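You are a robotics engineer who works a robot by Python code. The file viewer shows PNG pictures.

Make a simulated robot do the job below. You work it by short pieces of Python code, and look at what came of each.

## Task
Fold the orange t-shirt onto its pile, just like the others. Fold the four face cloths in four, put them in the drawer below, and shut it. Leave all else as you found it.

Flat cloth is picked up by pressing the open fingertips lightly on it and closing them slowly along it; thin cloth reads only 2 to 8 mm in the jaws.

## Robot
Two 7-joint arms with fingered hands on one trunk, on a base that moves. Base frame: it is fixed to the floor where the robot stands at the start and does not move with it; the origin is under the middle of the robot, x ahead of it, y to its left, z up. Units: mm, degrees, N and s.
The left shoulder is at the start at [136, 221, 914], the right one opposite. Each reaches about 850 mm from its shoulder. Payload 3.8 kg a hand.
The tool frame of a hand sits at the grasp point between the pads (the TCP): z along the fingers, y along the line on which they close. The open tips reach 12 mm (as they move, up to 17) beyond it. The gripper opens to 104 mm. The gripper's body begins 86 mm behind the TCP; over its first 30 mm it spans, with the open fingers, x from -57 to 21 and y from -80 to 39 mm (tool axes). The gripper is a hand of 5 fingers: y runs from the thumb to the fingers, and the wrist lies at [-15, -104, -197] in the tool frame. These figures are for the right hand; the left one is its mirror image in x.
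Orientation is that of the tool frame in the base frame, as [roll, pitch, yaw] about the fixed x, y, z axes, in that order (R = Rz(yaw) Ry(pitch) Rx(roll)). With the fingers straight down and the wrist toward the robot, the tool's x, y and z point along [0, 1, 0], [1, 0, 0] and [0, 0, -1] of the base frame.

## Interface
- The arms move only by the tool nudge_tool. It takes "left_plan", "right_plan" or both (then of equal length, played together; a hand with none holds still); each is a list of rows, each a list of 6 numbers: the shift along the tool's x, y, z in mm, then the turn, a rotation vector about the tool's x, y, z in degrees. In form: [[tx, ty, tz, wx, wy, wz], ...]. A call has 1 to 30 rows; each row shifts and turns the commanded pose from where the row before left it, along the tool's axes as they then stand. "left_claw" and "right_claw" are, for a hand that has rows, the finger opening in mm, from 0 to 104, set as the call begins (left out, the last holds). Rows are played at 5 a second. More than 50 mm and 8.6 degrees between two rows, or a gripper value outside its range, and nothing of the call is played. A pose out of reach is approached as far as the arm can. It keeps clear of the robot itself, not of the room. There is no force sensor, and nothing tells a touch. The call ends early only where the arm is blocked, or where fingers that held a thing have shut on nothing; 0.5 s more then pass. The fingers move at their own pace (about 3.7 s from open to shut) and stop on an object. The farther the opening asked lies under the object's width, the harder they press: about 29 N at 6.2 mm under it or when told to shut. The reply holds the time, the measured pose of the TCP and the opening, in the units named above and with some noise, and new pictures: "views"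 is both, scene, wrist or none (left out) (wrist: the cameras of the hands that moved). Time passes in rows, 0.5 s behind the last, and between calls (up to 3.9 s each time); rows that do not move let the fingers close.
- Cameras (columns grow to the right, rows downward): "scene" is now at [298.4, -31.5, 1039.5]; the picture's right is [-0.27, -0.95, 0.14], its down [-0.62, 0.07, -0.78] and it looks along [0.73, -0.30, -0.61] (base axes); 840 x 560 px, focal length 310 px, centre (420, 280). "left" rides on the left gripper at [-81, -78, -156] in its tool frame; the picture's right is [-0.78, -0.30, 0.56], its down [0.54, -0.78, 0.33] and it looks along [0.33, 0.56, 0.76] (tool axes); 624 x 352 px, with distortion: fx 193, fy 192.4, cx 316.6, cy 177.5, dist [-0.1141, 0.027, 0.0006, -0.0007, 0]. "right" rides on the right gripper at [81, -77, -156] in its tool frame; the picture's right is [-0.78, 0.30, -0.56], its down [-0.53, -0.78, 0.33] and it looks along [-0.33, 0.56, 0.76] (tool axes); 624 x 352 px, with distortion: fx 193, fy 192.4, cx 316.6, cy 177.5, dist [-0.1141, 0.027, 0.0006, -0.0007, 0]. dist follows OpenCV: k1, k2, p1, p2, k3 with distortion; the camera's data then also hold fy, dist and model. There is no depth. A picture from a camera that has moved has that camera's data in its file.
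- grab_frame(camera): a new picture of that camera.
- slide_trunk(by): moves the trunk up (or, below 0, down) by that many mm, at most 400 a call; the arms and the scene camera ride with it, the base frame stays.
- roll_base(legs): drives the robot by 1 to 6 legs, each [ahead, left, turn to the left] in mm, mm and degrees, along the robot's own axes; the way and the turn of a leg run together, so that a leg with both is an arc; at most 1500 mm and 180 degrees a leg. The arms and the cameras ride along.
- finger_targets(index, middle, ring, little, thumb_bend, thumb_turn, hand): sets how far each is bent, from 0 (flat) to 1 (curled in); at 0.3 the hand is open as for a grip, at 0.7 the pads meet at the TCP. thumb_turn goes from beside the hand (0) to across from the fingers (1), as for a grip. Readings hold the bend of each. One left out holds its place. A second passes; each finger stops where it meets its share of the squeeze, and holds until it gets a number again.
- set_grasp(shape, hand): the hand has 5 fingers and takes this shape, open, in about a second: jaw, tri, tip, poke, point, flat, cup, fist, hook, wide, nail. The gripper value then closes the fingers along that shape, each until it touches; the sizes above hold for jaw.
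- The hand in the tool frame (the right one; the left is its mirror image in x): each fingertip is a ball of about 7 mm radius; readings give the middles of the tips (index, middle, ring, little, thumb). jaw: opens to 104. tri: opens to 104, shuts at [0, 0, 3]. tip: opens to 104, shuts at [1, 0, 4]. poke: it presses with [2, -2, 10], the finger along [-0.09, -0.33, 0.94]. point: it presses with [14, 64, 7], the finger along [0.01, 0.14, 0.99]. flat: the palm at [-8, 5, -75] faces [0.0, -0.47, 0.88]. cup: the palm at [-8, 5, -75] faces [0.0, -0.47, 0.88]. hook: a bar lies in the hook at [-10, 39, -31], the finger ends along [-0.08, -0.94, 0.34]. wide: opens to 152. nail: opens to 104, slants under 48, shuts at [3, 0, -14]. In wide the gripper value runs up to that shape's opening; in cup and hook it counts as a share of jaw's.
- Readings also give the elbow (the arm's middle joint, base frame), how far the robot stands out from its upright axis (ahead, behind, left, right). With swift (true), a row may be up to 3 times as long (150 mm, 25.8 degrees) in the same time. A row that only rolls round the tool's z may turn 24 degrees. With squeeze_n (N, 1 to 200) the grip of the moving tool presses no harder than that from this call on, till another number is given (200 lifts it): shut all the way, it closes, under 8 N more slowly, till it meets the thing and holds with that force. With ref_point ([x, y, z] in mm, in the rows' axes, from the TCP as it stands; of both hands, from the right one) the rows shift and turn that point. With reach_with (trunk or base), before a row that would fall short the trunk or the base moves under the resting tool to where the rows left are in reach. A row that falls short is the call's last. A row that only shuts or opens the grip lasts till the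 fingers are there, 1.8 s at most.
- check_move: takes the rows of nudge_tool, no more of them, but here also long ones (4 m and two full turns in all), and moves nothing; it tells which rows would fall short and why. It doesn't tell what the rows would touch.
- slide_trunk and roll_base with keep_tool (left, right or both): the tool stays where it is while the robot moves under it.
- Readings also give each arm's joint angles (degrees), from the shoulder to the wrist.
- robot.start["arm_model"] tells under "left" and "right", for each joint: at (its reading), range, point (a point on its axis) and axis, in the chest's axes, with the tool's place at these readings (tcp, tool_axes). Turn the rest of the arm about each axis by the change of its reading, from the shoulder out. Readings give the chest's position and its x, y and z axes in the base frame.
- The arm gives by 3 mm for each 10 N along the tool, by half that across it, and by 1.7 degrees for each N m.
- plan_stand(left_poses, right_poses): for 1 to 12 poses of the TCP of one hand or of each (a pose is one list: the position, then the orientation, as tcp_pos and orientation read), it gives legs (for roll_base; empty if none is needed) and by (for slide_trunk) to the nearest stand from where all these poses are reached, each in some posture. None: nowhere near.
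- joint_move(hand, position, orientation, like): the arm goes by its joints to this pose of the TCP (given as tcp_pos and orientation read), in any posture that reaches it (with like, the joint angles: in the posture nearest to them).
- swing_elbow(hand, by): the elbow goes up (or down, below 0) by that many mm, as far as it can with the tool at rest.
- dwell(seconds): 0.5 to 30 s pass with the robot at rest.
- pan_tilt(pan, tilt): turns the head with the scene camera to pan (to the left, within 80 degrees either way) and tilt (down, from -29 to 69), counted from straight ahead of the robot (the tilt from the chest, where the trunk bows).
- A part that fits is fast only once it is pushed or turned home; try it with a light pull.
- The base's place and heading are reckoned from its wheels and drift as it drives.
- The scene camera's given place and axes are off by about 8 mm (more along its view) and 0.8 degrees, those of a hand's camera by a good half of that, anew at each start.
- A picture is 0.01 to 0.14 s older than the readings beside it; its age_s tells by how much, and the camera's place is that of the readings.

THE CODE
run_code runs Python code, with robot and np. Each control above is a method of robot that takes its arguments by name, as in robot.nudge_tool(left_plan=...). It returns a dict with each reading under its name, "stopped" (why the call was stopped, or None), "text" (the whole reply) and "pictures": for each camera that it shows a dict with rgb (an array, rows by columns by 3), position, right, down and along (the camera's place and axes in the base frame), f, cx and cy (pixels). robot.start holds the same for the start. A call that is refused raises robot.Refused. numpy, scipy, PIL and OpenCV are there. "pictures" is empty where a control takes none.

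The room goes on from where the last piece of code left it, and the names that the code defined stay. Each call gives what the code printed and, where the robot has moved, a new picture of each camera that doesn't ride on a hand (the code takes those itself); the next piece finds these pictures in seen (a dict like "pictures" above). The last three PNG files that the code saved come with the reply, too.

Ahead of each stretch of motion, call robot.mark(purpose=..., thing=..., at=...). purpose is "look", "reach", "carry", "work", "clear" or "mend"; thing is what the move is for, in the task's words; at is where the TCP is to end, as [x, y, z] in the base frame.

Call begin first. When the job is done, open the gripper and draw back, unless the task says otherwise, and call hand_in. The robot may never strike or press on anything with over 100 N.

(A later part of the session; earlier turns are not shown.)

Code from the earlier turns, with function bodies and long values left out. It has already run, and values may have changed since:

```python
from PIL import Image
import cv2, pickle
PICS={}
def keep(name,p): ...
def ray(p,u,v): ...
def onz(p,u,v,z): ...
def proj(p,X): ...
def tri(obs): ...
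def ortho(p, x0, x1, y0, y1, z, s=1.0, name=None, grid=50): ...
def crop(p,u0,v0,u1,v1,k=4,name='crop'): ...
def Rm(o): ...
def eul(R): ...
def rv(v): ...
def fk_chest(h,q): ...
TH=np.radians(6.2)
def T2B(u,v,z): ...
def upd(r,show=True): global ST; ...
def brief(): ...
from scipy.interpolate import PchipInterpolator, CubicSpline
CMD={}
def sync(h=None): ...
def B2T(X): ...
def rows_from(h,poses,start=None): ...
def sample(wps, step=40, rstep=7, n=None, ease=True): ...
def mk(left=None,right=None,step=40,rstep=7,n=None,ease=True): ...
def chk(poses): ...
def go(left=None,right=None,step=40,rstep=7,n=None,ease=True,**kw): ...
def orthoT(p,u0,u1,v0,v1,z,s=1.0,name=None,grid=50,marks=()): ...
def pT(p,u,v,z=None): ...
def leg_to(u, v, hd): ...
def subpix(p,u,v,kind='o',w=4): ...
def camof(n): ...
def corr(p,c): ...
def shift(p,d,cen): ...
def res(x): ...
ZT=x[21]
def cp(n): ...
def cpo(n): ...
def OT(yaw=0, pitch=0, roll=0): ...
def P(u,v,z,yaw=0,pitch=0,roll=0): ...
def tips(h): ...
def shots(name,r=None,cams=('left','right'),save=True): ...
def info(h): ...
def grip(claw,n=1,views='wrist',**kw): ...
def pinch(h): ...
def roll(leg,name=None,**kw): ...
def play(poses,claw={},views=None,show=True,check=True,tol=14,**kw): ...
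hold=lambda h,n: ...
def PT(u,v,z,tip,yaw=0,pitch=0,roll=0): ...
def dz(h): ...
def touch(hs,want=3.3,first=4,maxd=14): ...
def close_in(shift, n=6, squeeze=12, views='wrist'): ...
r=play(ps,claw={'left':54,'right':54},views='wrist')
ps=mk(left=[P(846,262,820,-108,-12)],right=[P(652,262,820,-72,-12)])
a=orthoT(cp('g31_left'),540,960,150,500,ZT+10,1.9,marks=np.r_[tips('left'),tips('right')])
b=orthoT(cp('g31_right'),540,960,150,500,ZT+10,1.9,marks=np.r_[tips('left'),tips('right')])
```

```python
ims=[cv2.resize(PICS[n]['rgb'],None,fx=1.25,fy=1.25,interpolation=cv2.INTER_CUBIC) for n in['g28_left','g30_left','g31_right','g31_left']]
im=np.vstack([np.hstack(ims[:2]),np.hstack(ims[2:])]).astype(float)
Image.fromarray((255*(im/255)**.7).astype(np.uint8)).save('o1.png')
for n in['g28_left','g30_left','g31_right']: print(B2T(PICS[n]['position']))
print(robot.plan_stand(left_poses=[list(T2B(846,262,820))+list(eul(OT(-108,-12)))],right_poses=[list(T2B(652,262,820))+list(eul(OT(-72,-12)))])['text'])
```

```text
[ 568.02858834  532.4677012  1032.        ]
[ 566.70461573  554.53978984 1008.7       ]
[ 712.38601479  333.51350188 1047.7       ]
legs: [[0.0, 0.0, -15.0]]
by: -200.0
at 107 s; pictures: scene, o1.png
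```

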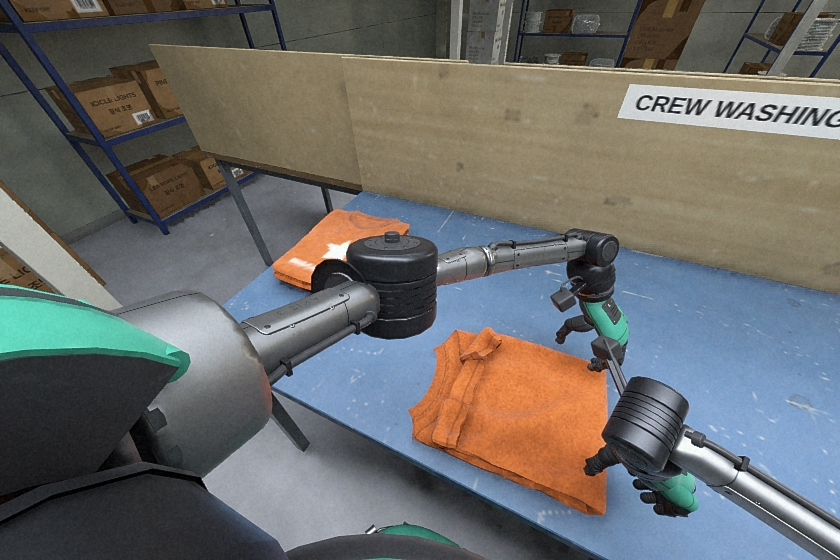

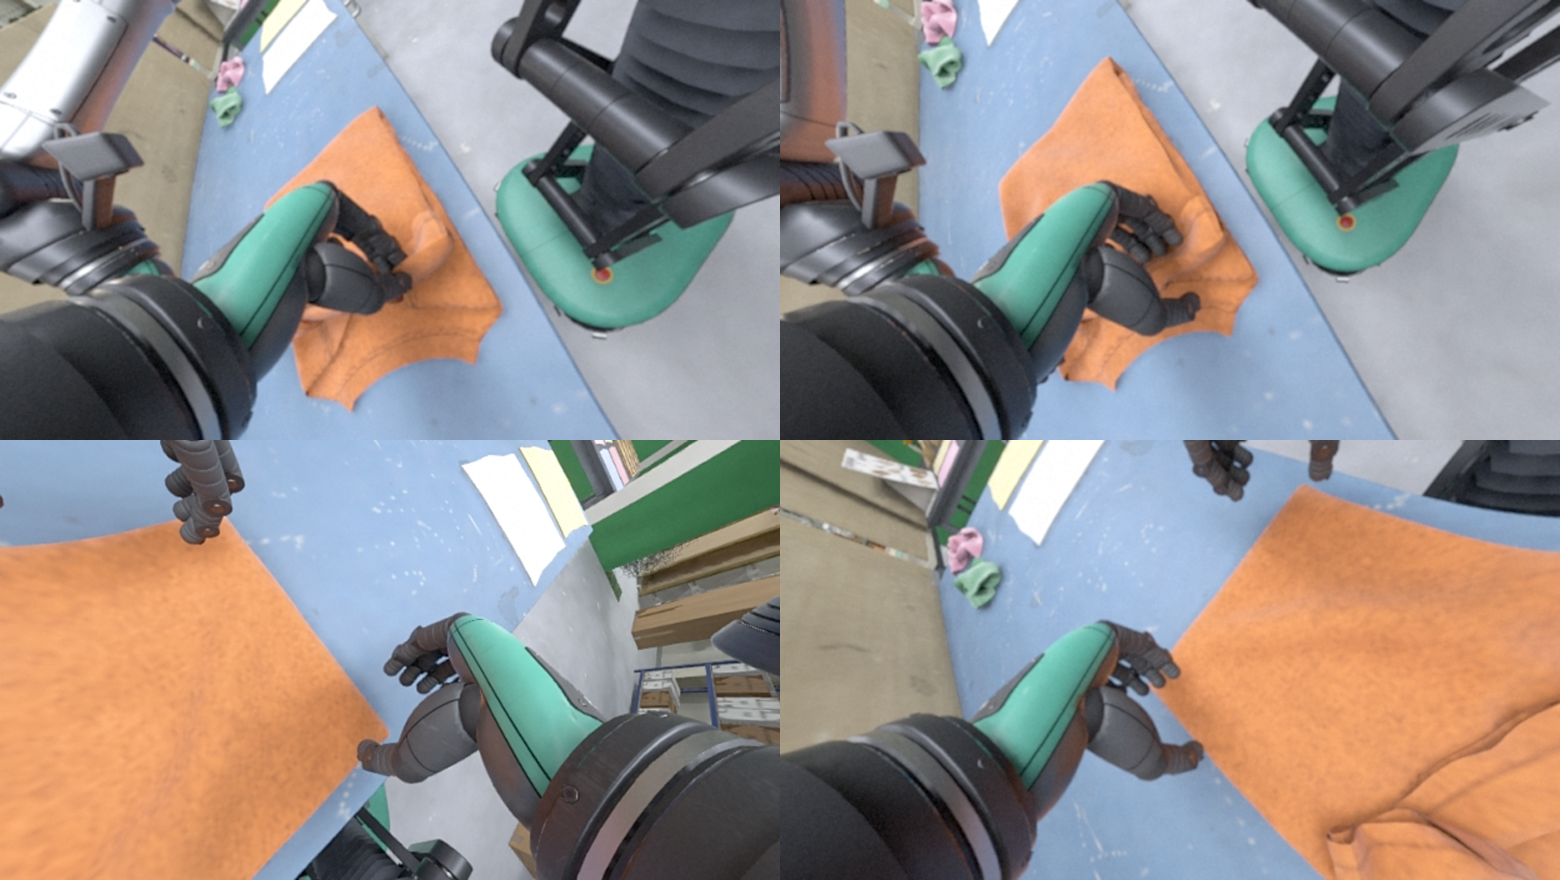

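```python
def symm(p,a,b,v0):
    best=None
    for z in np.arange(0,1000,5.):
        A=pT(p,*a,z);B=pT(p,*b,z);e=abs((A[1]+B[1])/2-v0)
        if best is None or e<best[0]: best=(e,A,B)
    return best
p=cp('g28_left')
print('knee',symm(p,(402,33),(540,165),405))
print('low bar',symm(p,(426,140),(482,205),405))
print('base sides',symm(p,(410,135),(505,262),405),'front',pT(p,420,215,200),pT(p,420,215,100),pT(p,479,268,80))
print(tri([(cp('g28_left'),407,30),(cp('g31_right'),362,335)]))
```

```text
knee (np.float64(1.150000000000034), array([453. , 294.6, 830. ]), array([466.8, 517.7, 830. ]))
low bar (np.float64(0.2999999999999545), array([444.9, 297.7, 480. ]), array([437.6, 512.9, 480. ]))
base sides (np.float64(0.2999999999999545), array([423.3, 125.7, 215. ]), array([424.4, 683.7, 215. ])) front [571.1 434.7 200. ] [571.5 423.  100. ] [487.2 696.   80. ]
(array([408.3, 334.4, 823.7]), [0.4, 0.4])
at 107 s; pictures: none, as the robot has not moved
```

```python
r=roll([0,0,-25],'g32',keep_tool='both');brief()
def ORI(h): 
    return CMD[h][1]
tb=[0,-34,3]
# thumb on top, 46 mm in from the edge; fingers on the table outside it
Lg=PT(853,296,823,tb,-106,-13);Rg=PT(646,296,823,tb,-74,-13)
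print(B2T(Lg[0]),B2T(Rg[0]))
up=lambda p,d:(p[0]+[0,0,d],p[1])
ps=mk(left=[up(Lg,30),up(Lg,6)],right=[up(Rg,30),up(Rg,6)],step=25)
r=play(ps,views='wrist');print(tips('left').round(1),tips('right').round(1));info('left');info('right')
shots('g33',r,('left','right','scene'))
```

```text
base T [334.7 405. ] hd -19.4 t 111.5 L [845.4 316.3 880.2] R [650.9 259.5 880.4]
t 111.5 base [289.0, 438.8, -19.4] chest [271.5, 443.2, 1261.8] pitch 2.4 travel [-333.0, 124.0] out [570.0, 370.0, 460.0, 340.0] head [25.0, 42.0]
  left [806.3, 405.8, 880.2] [-167.9, -0.3, -12.2] gap 54.0 q [66.8, 40.6, -80.1, 80.8, 90.7, -62.3, -49.0] elb [645.0, 724.9, 1161.2]
  right [619.1, 328.3, 880.4] [-168.1, 0.1, 27.7] gap 53.3 q [49.5, 18.4, -79.5, 108.9, 28.6, -112.1, 121.2] elb [416.0, 89.8, 1069.0]
[843.68251046 263.50605239 818.27477435] [655.31748954 263.50605239 818.27477435]
left T [843.9 263.6 824.3] err [0.2 0.1 0. ] rot 0.2 gap 54.0 q [ 64.  27. -81.  65.  87. -58. -49.] elb [ 713.  586. 1133.] t 113.1
right T [655.5 263.5 824.5] err [0.2 0.1 0.2] rot 0.3 gap 53.3 q [  45.   16.  -81.  100.   25. -106.  125.] elb [ 414.   61. 1051.] t 113.1
[[829.1 234.7 812.7]
 [845.8 228.1 811.8]
 [862.6 224.8 815.9]
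 [874.3 214.7 827.6]
 [853.7 296.7 828.4]] [[671.2 233.9 813.2]
 [653.8 229.6 813. ]
 [638.5 224.5 816.4]
 [624.7 215.4 827.5]
 [645.6 297.8 829. ]]
left cmd [843.7 263.5 824.3] err [0.2 0.1 0. ] rot [ 0.1 -0.  -0.2] gap 54.0 tipz [  4.1   4.6   0.9 -12.    3.8] tipy [ 33.6  35.6  33.3  37.  -34.6] abs z [812.7 811.8 815.9 827.6 828.4]
right cmd [655.3 263.5 824.3] err [0.2 0.1 0.2] rot [ 0.1  0.1 -0.2] gap 53.3 tipz [  3.6   3.9   0.4 -11.6   3.7] tipy [ 34.6  33.9  33.7  36.  -35.7] abs z [813.2 813.  816.4 827.5 829. ]
at 113 s; pictures: scene, hands.png
```

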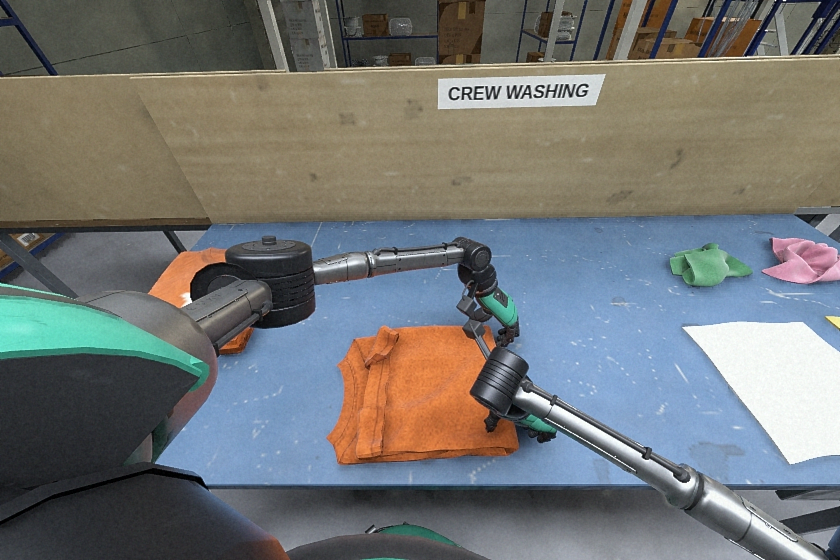

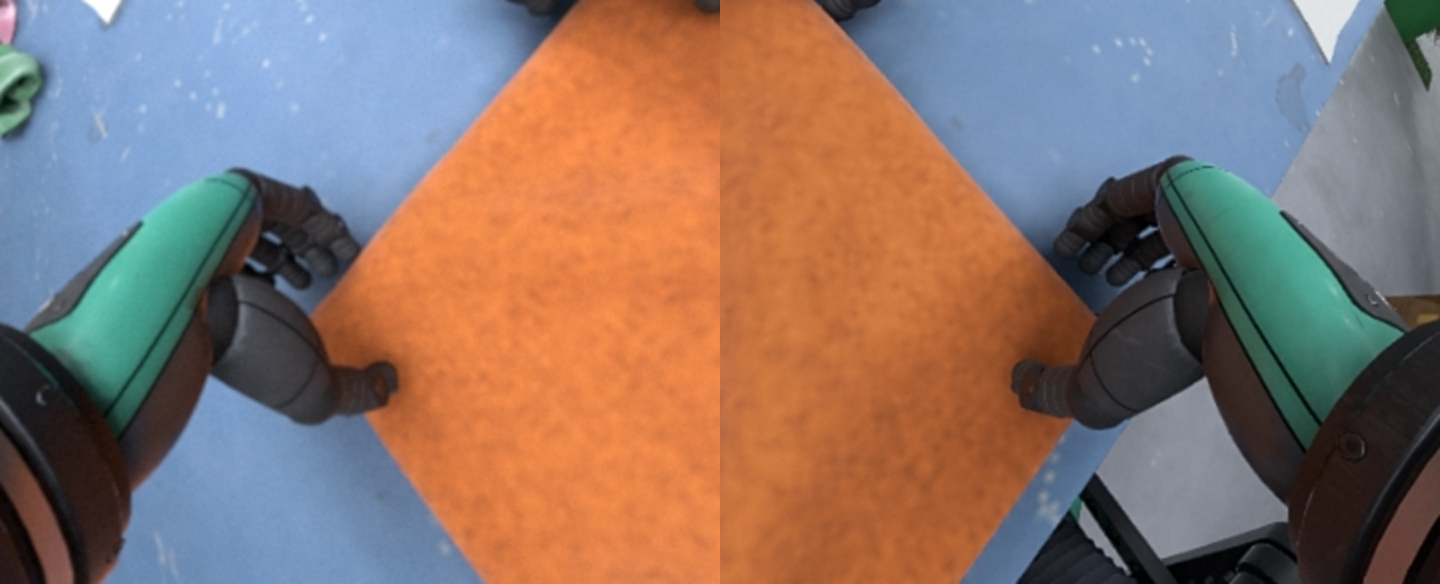

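```python
def tbv(g): return [0,-(g/2+7.5),3.5]
robot.mark(purpose='work',thing='orange t-shirt',at=list(T2B(850,285,820)))
ps=mk(left=[PT(853,294,819.5,tbv(54),-106,-10)],right=[PT(646,294,819.5,tbv(54),-74,-10)],n=3)
play(ps,show=False);info('left');info('right')
gs=np.linspace(54,26,7)[1:]
ps={h:[PT(u,294,819.5,tbv(g),yw,-np.degrees(np.arcsin(10.5/(g+15)))-1) for g in gs] for h,u,yw in(('left',853,-106),('right',646,-74))}
r=play(ps,claw={'left':26,'right':26},views='wrist',show=False,squeeze_n=25);info('left');info('right')
print(tips('left').round(1),tips('right').round(1))
shots('g34',r,('left','right','scene'))
```

```text
left cmd [843.5 260.8 817. ] err [0.2 0.1 3.2] rot [-0.3 -0.2 -0.3] gap 52.8 tipz [  4.6   3.8   0.9 -12.    2.9] tipy [ 32.2  33.1  33.3  37.  -36. ] abs z [810.3 810.8 813.6 825.6 823.4]
right cmd [655.5 260.8 817. ] err [-0.   0.3  1.4] rot [-0.3  0.3 -0.2] gap 54.0 tipz [  4.1   3.9   0.4 -11.6   3.7] tipy [ 33.5  33.9  33.7  36.  -35.7] abs z [808.7 808.8 812.2 823.5 820.8]
left cmd [847.3 274.1 817.3] err [-0.4 -0.4  0.9] rot [-0.2 -0.1 -0.2] gap 17.1 tipz [  2.8   2.8   0.2 -12.    0.6] tipy [ 13.9  14.2  11.4  12.1 -10.9] abs z [811.8 811.7 814.9 826.5 820.6]
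right cmd [651.7 274.1 817.3] err [ 0.2 -0.4  0.2] rot [-0.   0.1 -0.2] gap 16.0 tipz [  3.6   2.7   0.5 -12.2   2.4] tipy [ 12.3  13.2  10.   10.8 -12.2] abs z [810.7 811.3 814.2 826.1 818.5]
[[837.5 263.2 811.8]
 [854.7 258.1 811.7]
 [870.7 255.6 814.9]
 [884.2 247.7 826.5]
 [849.1 284.2 820.6]] [[660.8 265.  810.7]
 [644.5 259.1 811.3]
 [628.  256.9 814.2]
 [614.8 248.6 826.1]
 [649.3 285.8 818.5]]
at 116 s; pictures: scene, hands.png
```

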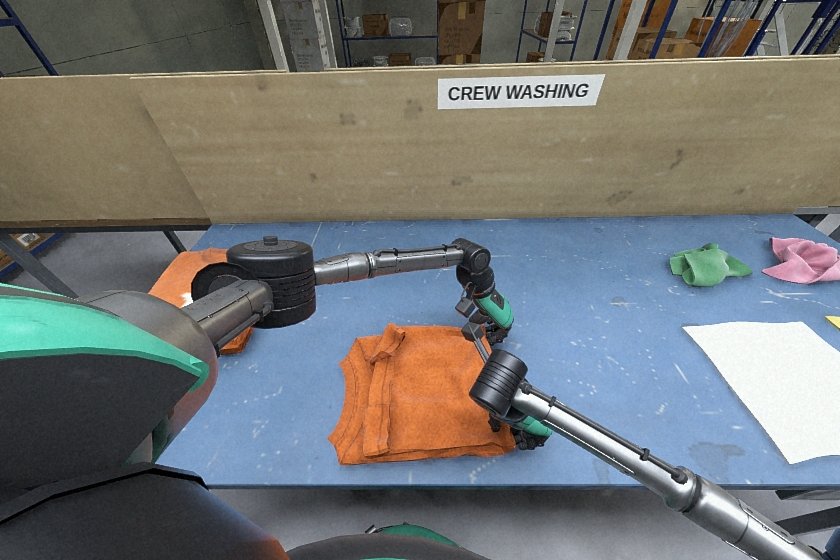

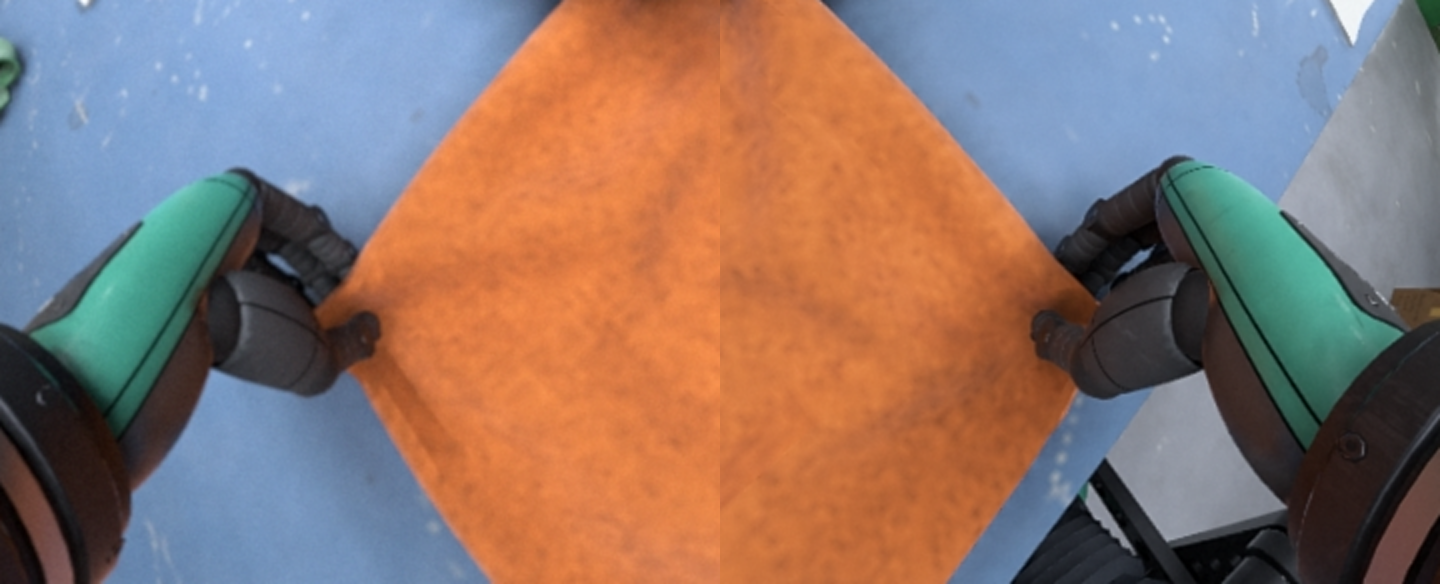

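```python
r=grip({'left':0,'right':0},squeeze_n=25);info('left');info('right');print(pinch('left'),pinch('right'))
shots('g35',r,('left','right','scene'),save=False)
ims=[cv2.resize(PICS[n]['rgb'][0:270,190:440],None,fx=3,fy=3,interpolation=cv2.INTER_CUBIC) for n in['g35_left','g35_right']]
im=np.hstack(ims).astype(float)
Image.fromarray((255*(im/255)**.8).astype(np.uint8)).save('hands.png')
```

```text
left cmd [847.3 274.1 817.3] err [-0.4  0.5  1. ] rot [ 0.1 -0.2 -0.2] gap 7.8 tipz [  3.3   2.9   1.  -12.5   1.3] tipy [10.  10.   8.2  7.6 -8.4] abs z [812.4 812.8 815.  828.2 819.4]
right cmd [651.7 274.1 817.3] err [0.3 0.3 0.5] rot [-0.   0.1 -0.2] gap 9.7 tipz [  3.8   1.8  -0.2 -12.    1. ] tipy [ 9.9  9.   6.8  7.9 -8.4] abs z [811.5 813.6 816.  827.  819.1]
[19.2 21.7] [19.1 20.9]
at 117 s; pictures: scene, hands.png
```

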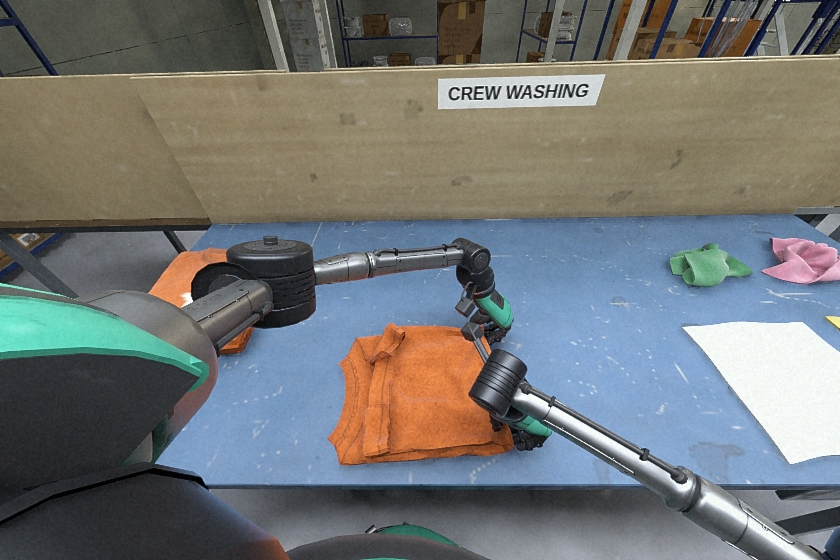

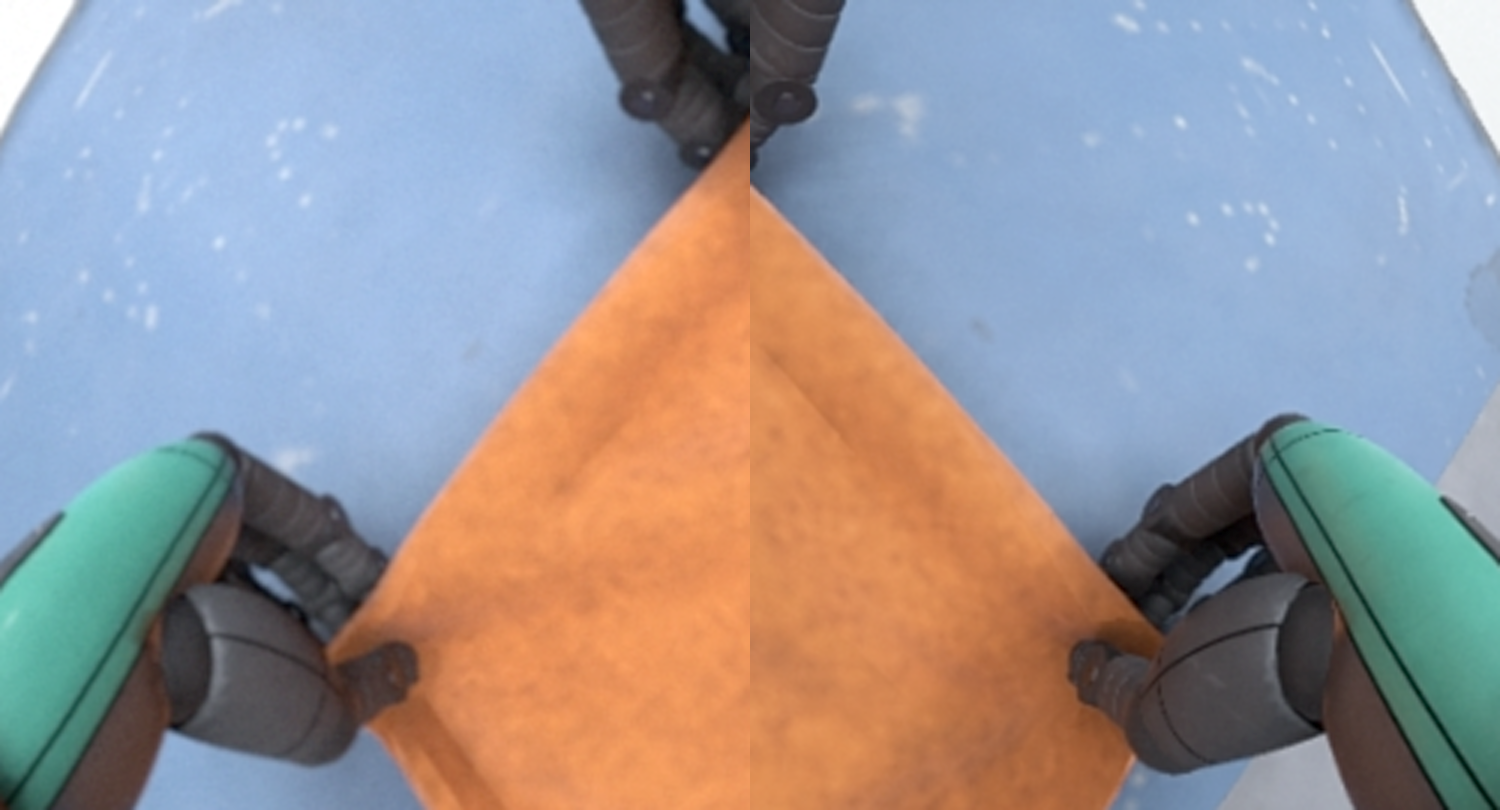

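```python
print('leg',pT(cp('g31'),304,448,0),pT(cp('g31'),298,449,0))
def bar(u,v,z,psi,pitch,half=98,tw=16):
    a=np.radians(psi);lx=np.array([-np.sin(a),np.cos(a)])
    out={}
    for h,s_ in(('left',1),('right',-1)):
        R_=rv([0,0,np.degrees(TH)+psi])@rv([0,-(pitch-PB0),0])@rv([0,0,-s_*tw])@rv([0,-PB0,0])@Rm([180,0,90])
        out[h]=(T2B(u+s_*half*lx[0],v+s_*half*lx[1],z),R_)
    return out
def mkbar(ws,step=40,rstep=7,**k):
    # dense waypoints so that the two hands keep their distance
    ws=np.array(ws,float);d=np.r_[0,np.cumsum(np.maximum(np.linalg.norm(np.diff(ws[:,:3],axis=0),axis=1),1+3*np.abs(np.diff(ws[:,3:5],axis=0)).max(1)))]
    f=PchipInterpolator(d,ws);B=[bar(*f(t)[:5],**k) for t in np.linspace(0,d[-1],6*len(ws))[1:]]
    return mk(left=[b['left'] for b in B],right=[b['right'] for b in B],step=step,rstep=rstep)
PB0=-15.8
robot.mark(purpose='carry',thing='orange t-shirt',at=list(T2B(850,470,1215)))
ps=mkbar([(749.5,274,817.3,-90,PB0),(750,285,870,-90,-12),(765,340,1010,-75,0),(810,410,1150,-48,15),(850,440,1215,-30,25)],step=36,rstep=6)
print(len(ps['left']))
r=play(ps,views='wrist');print(pinch('left'),pinch('right'))
shots('g36',r,('left','right','scene'),save=False)
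Image.fromarray(np.hstack([PICS['g36_left']['rgb'],PICS['g36_right']['rgb']])).save('hands.png')
```

```text
leg [ 620.8 1108.6    0. ] [ 607.3 1129.2    0. ]
17
left T [ 898.5  524.9 1215. ] err [-0.5  0.   0. ] rot 0.1 gap 0.0 q [ 76. 103. -58. 128.  82. -42.  12.] elb [ 541.  871. 1286.] t 121.2
right T [ 800.9  356.5 1215.4] err [-0.3  1.3  0.4] rot 0.3 gap 1.3 q [119.  -2. -94.  99.  55. -91.  88.] elb [ 511.  117. 1388.] t 121.2
[20.9 21.9] [18.8 21.2]
at 121 s; pictures: scene, hands.png
```

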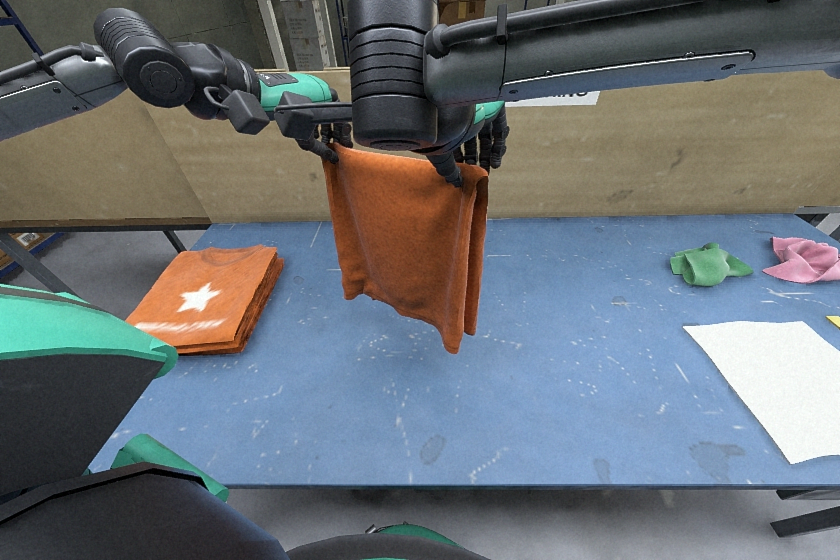

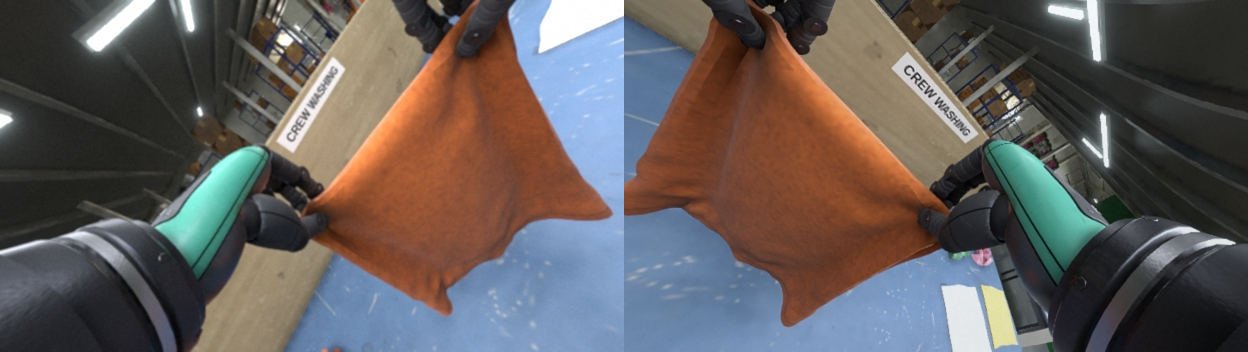

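```python
robot.mark(purpose='carry',thing='orange t-shirt',at=list(T2B(785,970,1215)))
lg=leg_to(332,720,6.1);print(lg)
r=roll(lg,'g37');print(pinch('left'),pinch('right'))
shots('g37',None,('left','right'),save=False)
Image.fromarray(np.hstack([PICS['g37_left']['rgb'],PICS['g37_right']['rgb']])).save('hands.png')
crop(PICS['g36'],300,130,520,370,4,'crop')
```

```text
[-73.2864847405777, 309.03373736548394, 25.5]
base T [333.9 717. ] hd 6.6 t 124.2 L [ 788.1 1072.6 1215. ] R [ 773.8  878.  1214.9]
[19.8 20.8] [19.7 21.5]
at 124 s; pictures: scene, hands.png, crop.png
```

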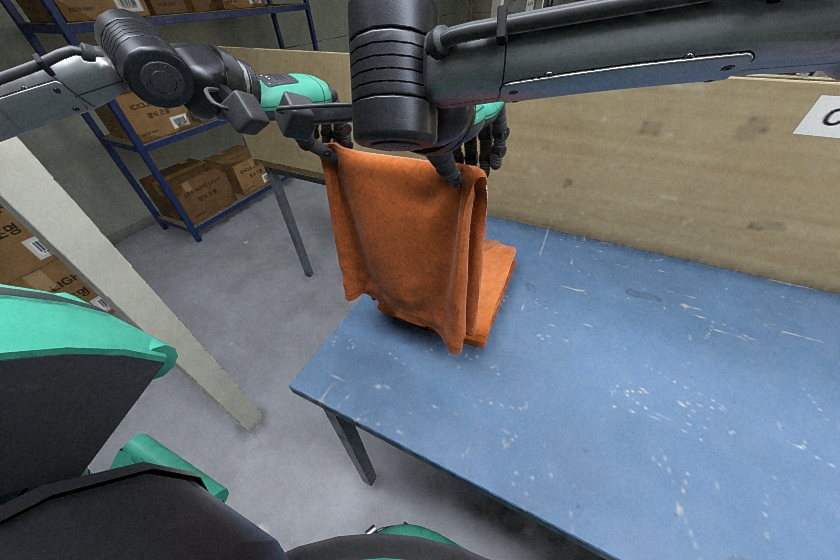

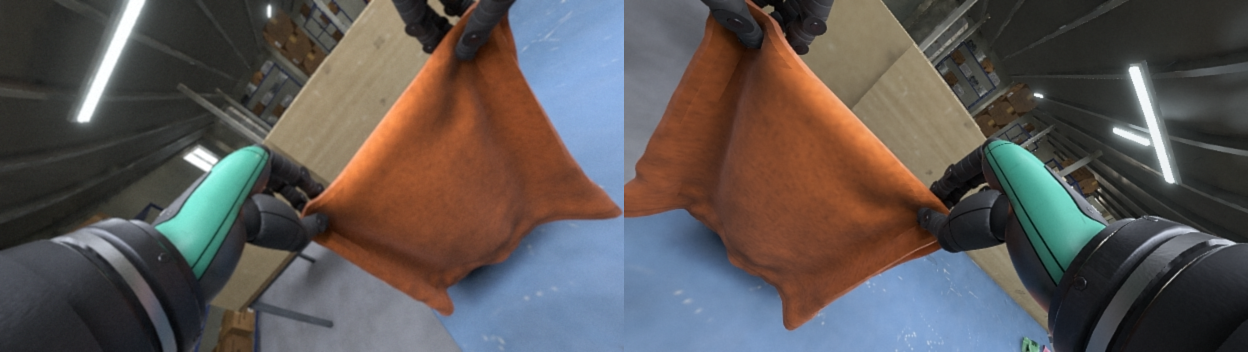

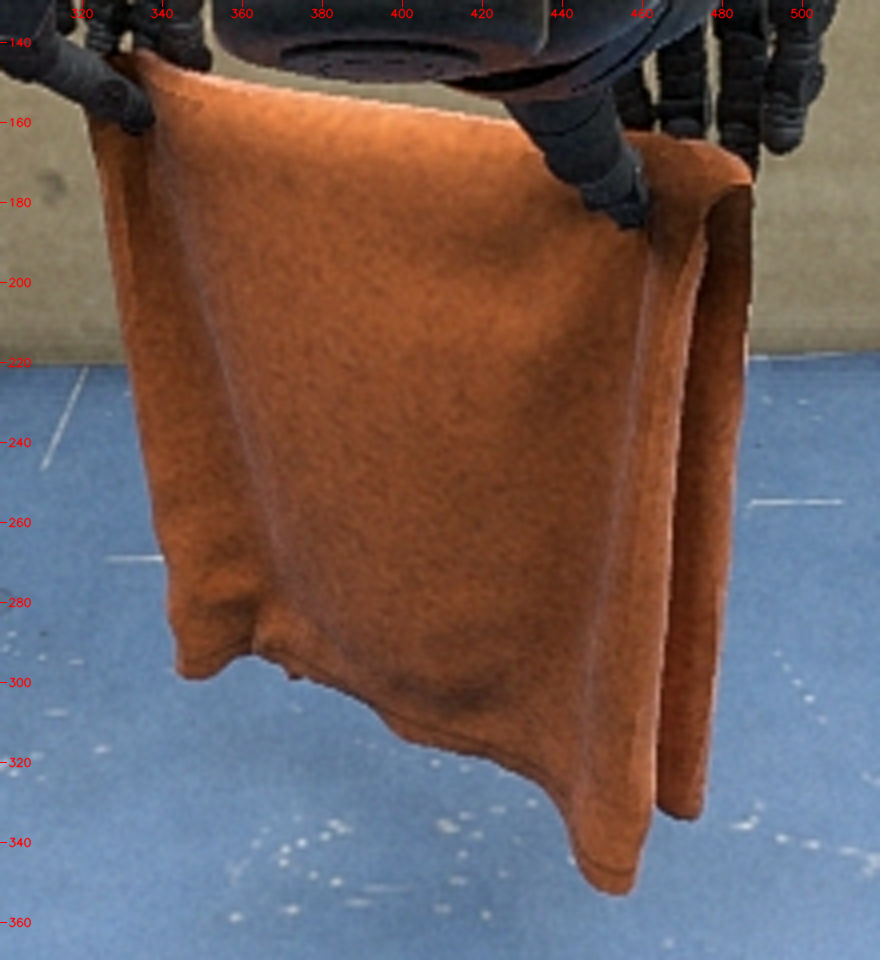

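```python
s_,l_,r_=cp('g37'),cp('g37_left'),cp('g37_right')
for n,o in dict(hemR=[(s_,455,353),(l_,619,213),(r_,166,328)],hemL=[(s_,349,301),(l_,447,314)],hemMid=[(s_,402,314),(l_,510,262),(r_,110,265)]).items():
    X,e=tri(o);print(n,B2T(X).round(1),e)
print('shoulderR at z 925',pT(s_,474,335,925),pT(s_,474,335,910))
orthoT(s_,740,1240,740,1200,852,1.6,'o2')
print('table corner',pT(s_,290,386,803),'pile FR',pT(s_,516,248,852),'pile NR bottom',pT(s_,484,347,805))
ps=mkbar([(781,975,1215,-4,25),(950,968,1220,0,35),(1120,962,1205,1.5,42),(1110,962,1150,1.5,42),(1010,961,1030,1.5,40),(850,960,880,1.5,35)],step=45)
print(len(ps['left']));chk(ps)
```

```text
hemR [724.5 850.7 911.1] [5.1, 1.7, 6.0]
hemL [ 764.2 1106.8  899. ] [2.7, 2.7]
hemMid [749.  974.  930.2] [9.8, 4.4, 6.1]
shoulderR at z 925 [770.3 826.9 925. ] [781.4 829.  910. ]
table corner [ 585.9 1148.5  803. ] pile FR [1155.5  821.6  852. ] pile NR bottom [836.7 813.3 805. ]
19
right hand would fall short: row 8, 9 (row 8: joint 2 at its end (1 is at the shoulder); short by 16.0 mm and 1.0 degrees; another posture of the arm reaches the last pose; with reach_with the robot looks for a place from which the rows are in reach)
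left fingertips at the last pose, as now bent (base frame): [[738.0, 1134.0, 879.0], [739.0, 1156.0, 883.0], [731.0, 1171.0, 887.0], [724.0, 1184.0, 900.0], [723.0, 1146.0, 874.0]]
right fingertips at the last pose, as now bent (base frame): [[765.0, 959.0, 881.0], [765.0, 943.0, 884.0], [764.0, 925.0, 886.0], [761.0, 911.0, 900.0], [749.0, 953.0, 874.0]]
at 126 s; pictures: scene, o2.png
```

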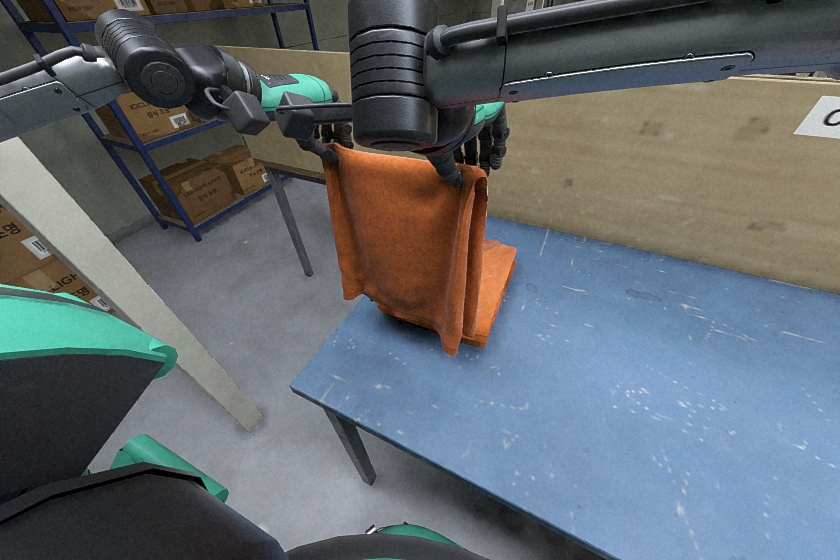

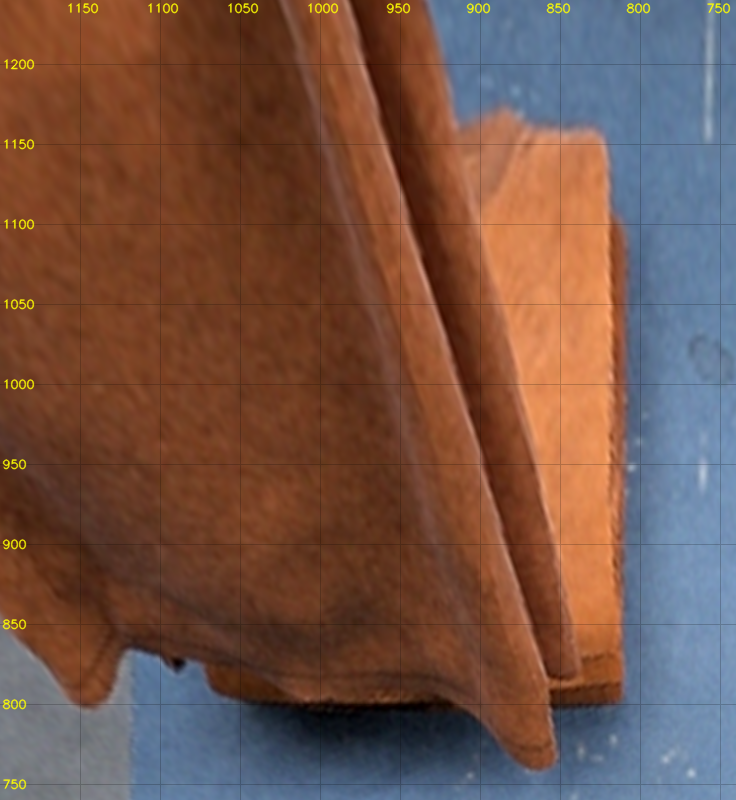

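```python
print('leg',pT(s_,371,486,0),pT(s_,377,481,0),pT(s_,362,482,0))
r=roll(leg_to(336,875,6.3),'g38',keep_tool='both');print(pinch('left'),pinch('right'))
ps=mkbar([(781,975,1215,-4,25),(980,968,1220,0,42),(1168,962,1205,1.5,58),(1166,962,1150,1.5,58),(1120,962,1115,1.5,55),(1010,961,1030,1.5,48),(850,960,880,1.5,35)],step=45)
print(len(ps['left']));chk(ps)
orthoT(cp('g38'),500,1300,600,1300,852,1.,'o2')
```

```text
leg [ 614.3 1098.6    0. ] [ 638.3 1086.     0. ] [ 611.  1137.5    0. ]
base T [333.7 875.2] hd 6.2 t 130.1 L [ 787.8 1074.5 1214.7] R [ 773.6  880.7 1214.8]
[19.8 20.8] [19.7 21.5]
21
every row is in reach
left fingertips at the last pose, as now bent (base frame): [[739.0, 1133.0, 880.0], [739.0, 1155.0, 884.0], [731.0, 1170.0, 887.0], [725.0, 1183.0, 900.0], [724.0, 1144.0, 875.0]]
right fingertips at the last pose, as now bent (base frame): [[765.0, 959.0, 881.0], [766.0, 943.0, 884.0], [765.0, 925.0, 886.0], [762.0, 911.0, 900.0], [750.0, 952.0, 874.0]]
at 130 s; pictures: scene, o2.png
```

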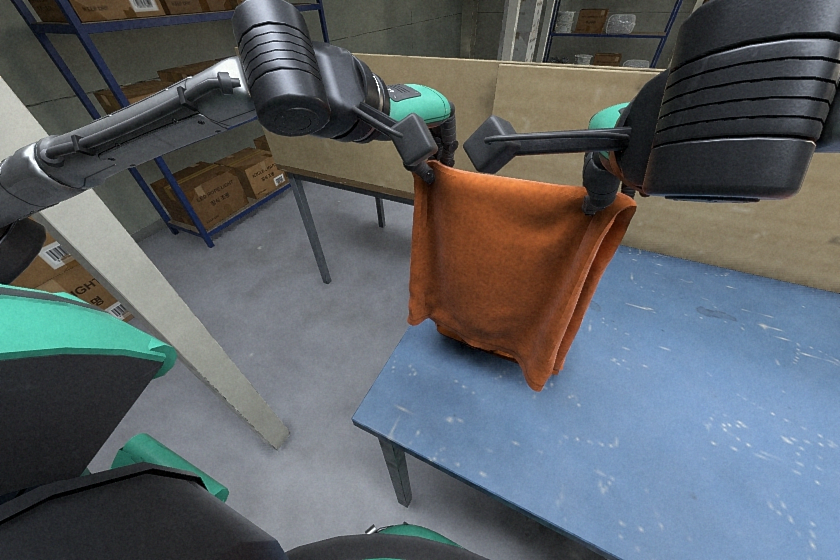

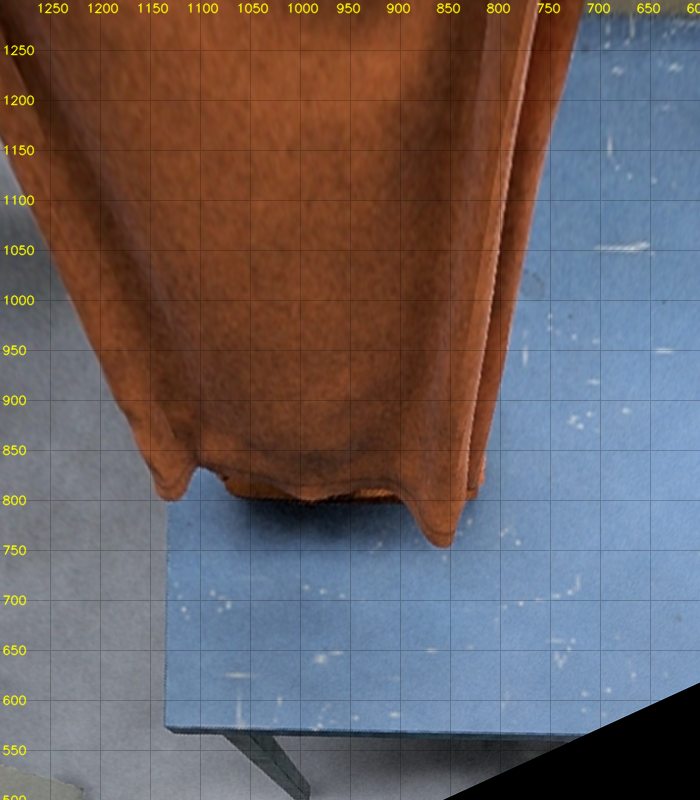

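```python
robot.mark(purpose='carry',thing='orange t-shirt',at=list(T2B(1170,962,1200)))
ps=mkbar([(781,977,1215,-4,25),(980,968,1218,0,42),(1170,962,1200,1.5,58)],step=38)
r=play(ps,views='wrist');print(pinch('left'),pinch('right'))
shots('g39',r,('left','right','scene'),save=False)
Image.fromarray(np.hstack([PICS['g39_left']['rgb'],PICS['g39_right']['rgb']])).save('hands.png')
crop(PICS['g39'],400,100,680,380,3.5,'crop')
orthoT(cp('g39'),740,1300,740,1200,852,1.6,'o2')
```

```text
left T [1167.7 1059.3 1199.1] err [ 0.4 -0.6 -0.9] rot 0.3 gap 0.0 q [ 73.  19. -52.  48. -16. -17.  54.] elb [ 631. 1171. 1184.] t 133.3
right T [1172.1  865.2 1199.4] err [-0.6  1.1 -0.6] rot 0.5 gap 0.0 q [  91.   -6. -103.   20.  -15.  -20.  102.] elb [ 644.  715. 1248.] t 133.3
[20.9 20.5] [17.9 21.5]
at 133 s; pictures: scene, hands.png, crop.png, o2.png
```

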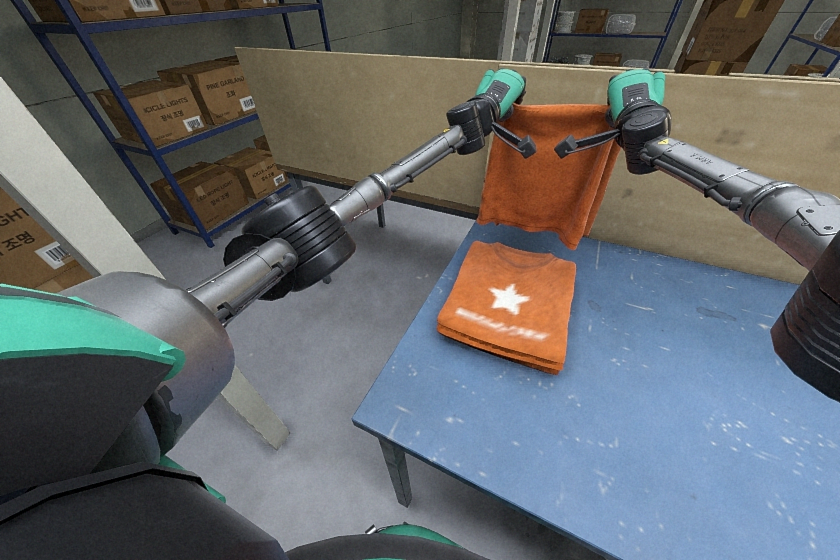

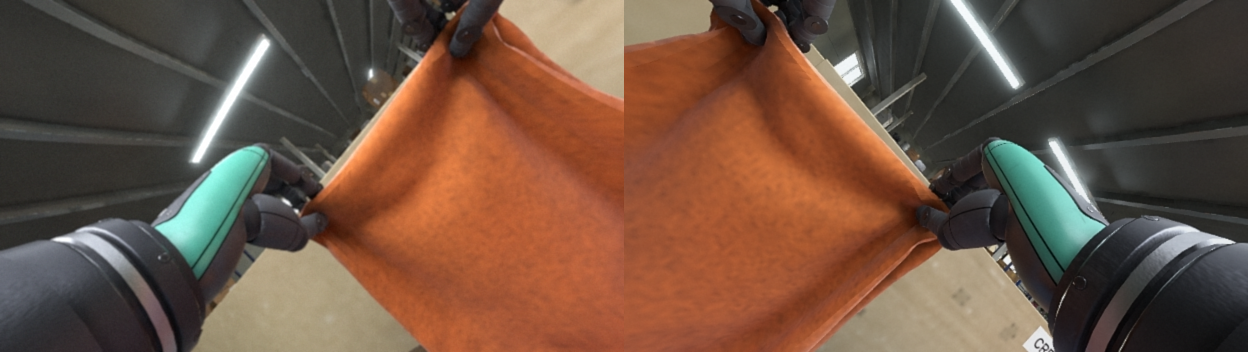

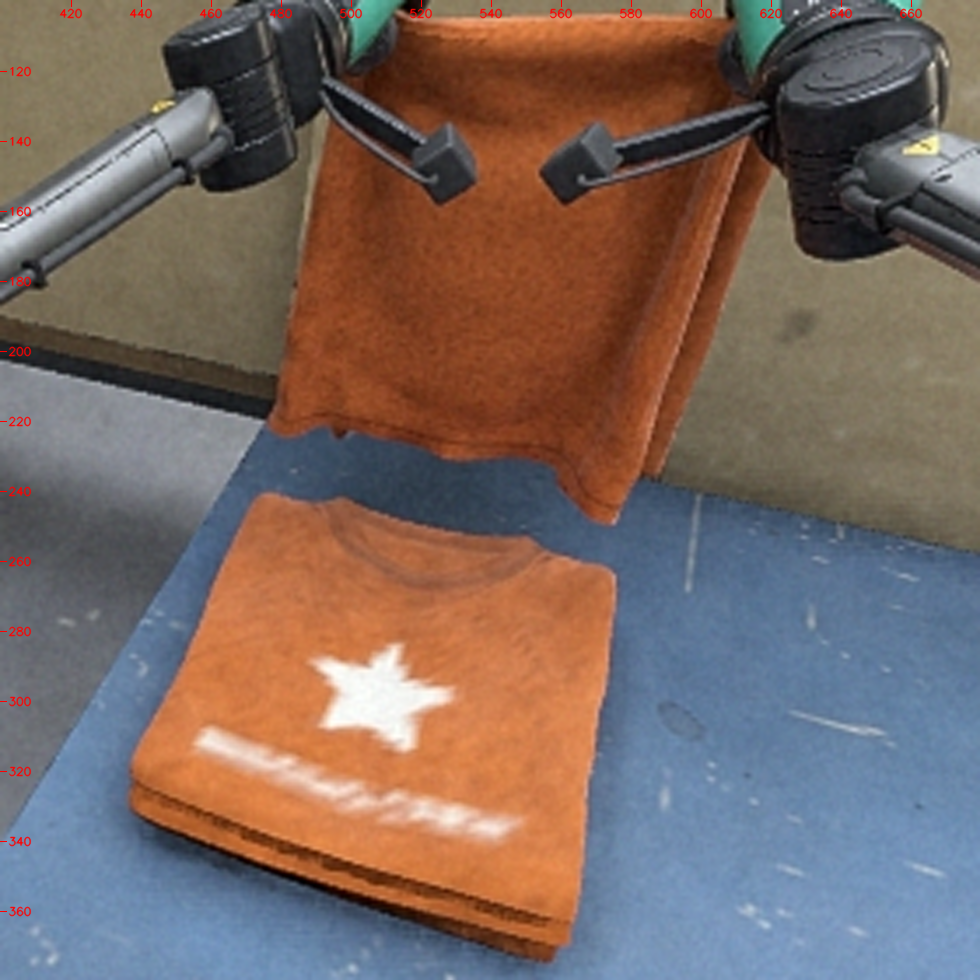

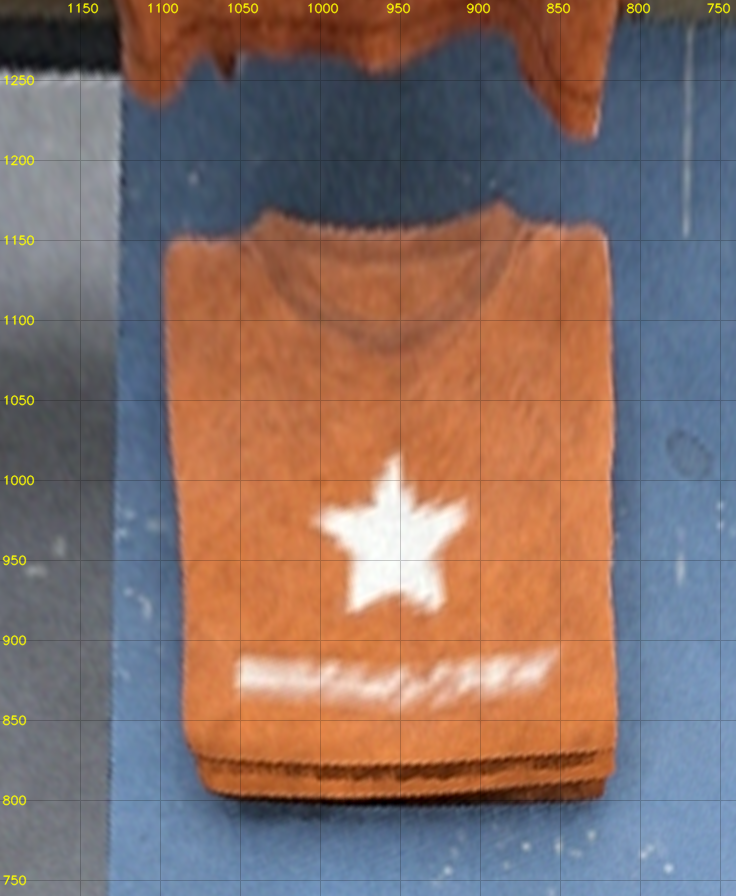

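```python
robot.mark(purpose='carry',thing='orange t-shirt',at=list(T2B(855,952,882)))
ps=mkbar([(1170,962,1200,1.5,58),(1169,954,1165,1.5,58),(1145,953,1143,1.5,58),(1090,953,1108,1.5,56),(985,953,1015,1.5,52)],step=26)
r=play(ps,views='wrist');print(pinch('left'),pinch('right'))
shots('g40',r,('left','right','scene'),save=False)
Image.fromarray(np.hstack([PICS['g40_left']['rgb'],PICS['g40_right']['rgb']])).save('hands.png')
crop(PICS['g40'],400,140,680,400,3.5,'crop')
```

```text
left T [ 982.9 1050.6 1015.1] err [ 0.5 -0.3  0.1] rot 0.1 gap 0.0 q [ 32.  38. -45.  97. -35. -35.  67.] elb [ 496. 1263. 1060.] t 136.4
right T [ 987.2  855.9 1014.3] err [-0.4  0.8 -0.7] rot 0.2 gap 0.0 q [  78.   26. -104.   88.  -23.  -60.   98.] elb [ 622.  555. 1183.] t 136.4
[20.9 20.5] [18.7 20.2]
at 136 s; pictures: scene, hands.png, crop.png
```

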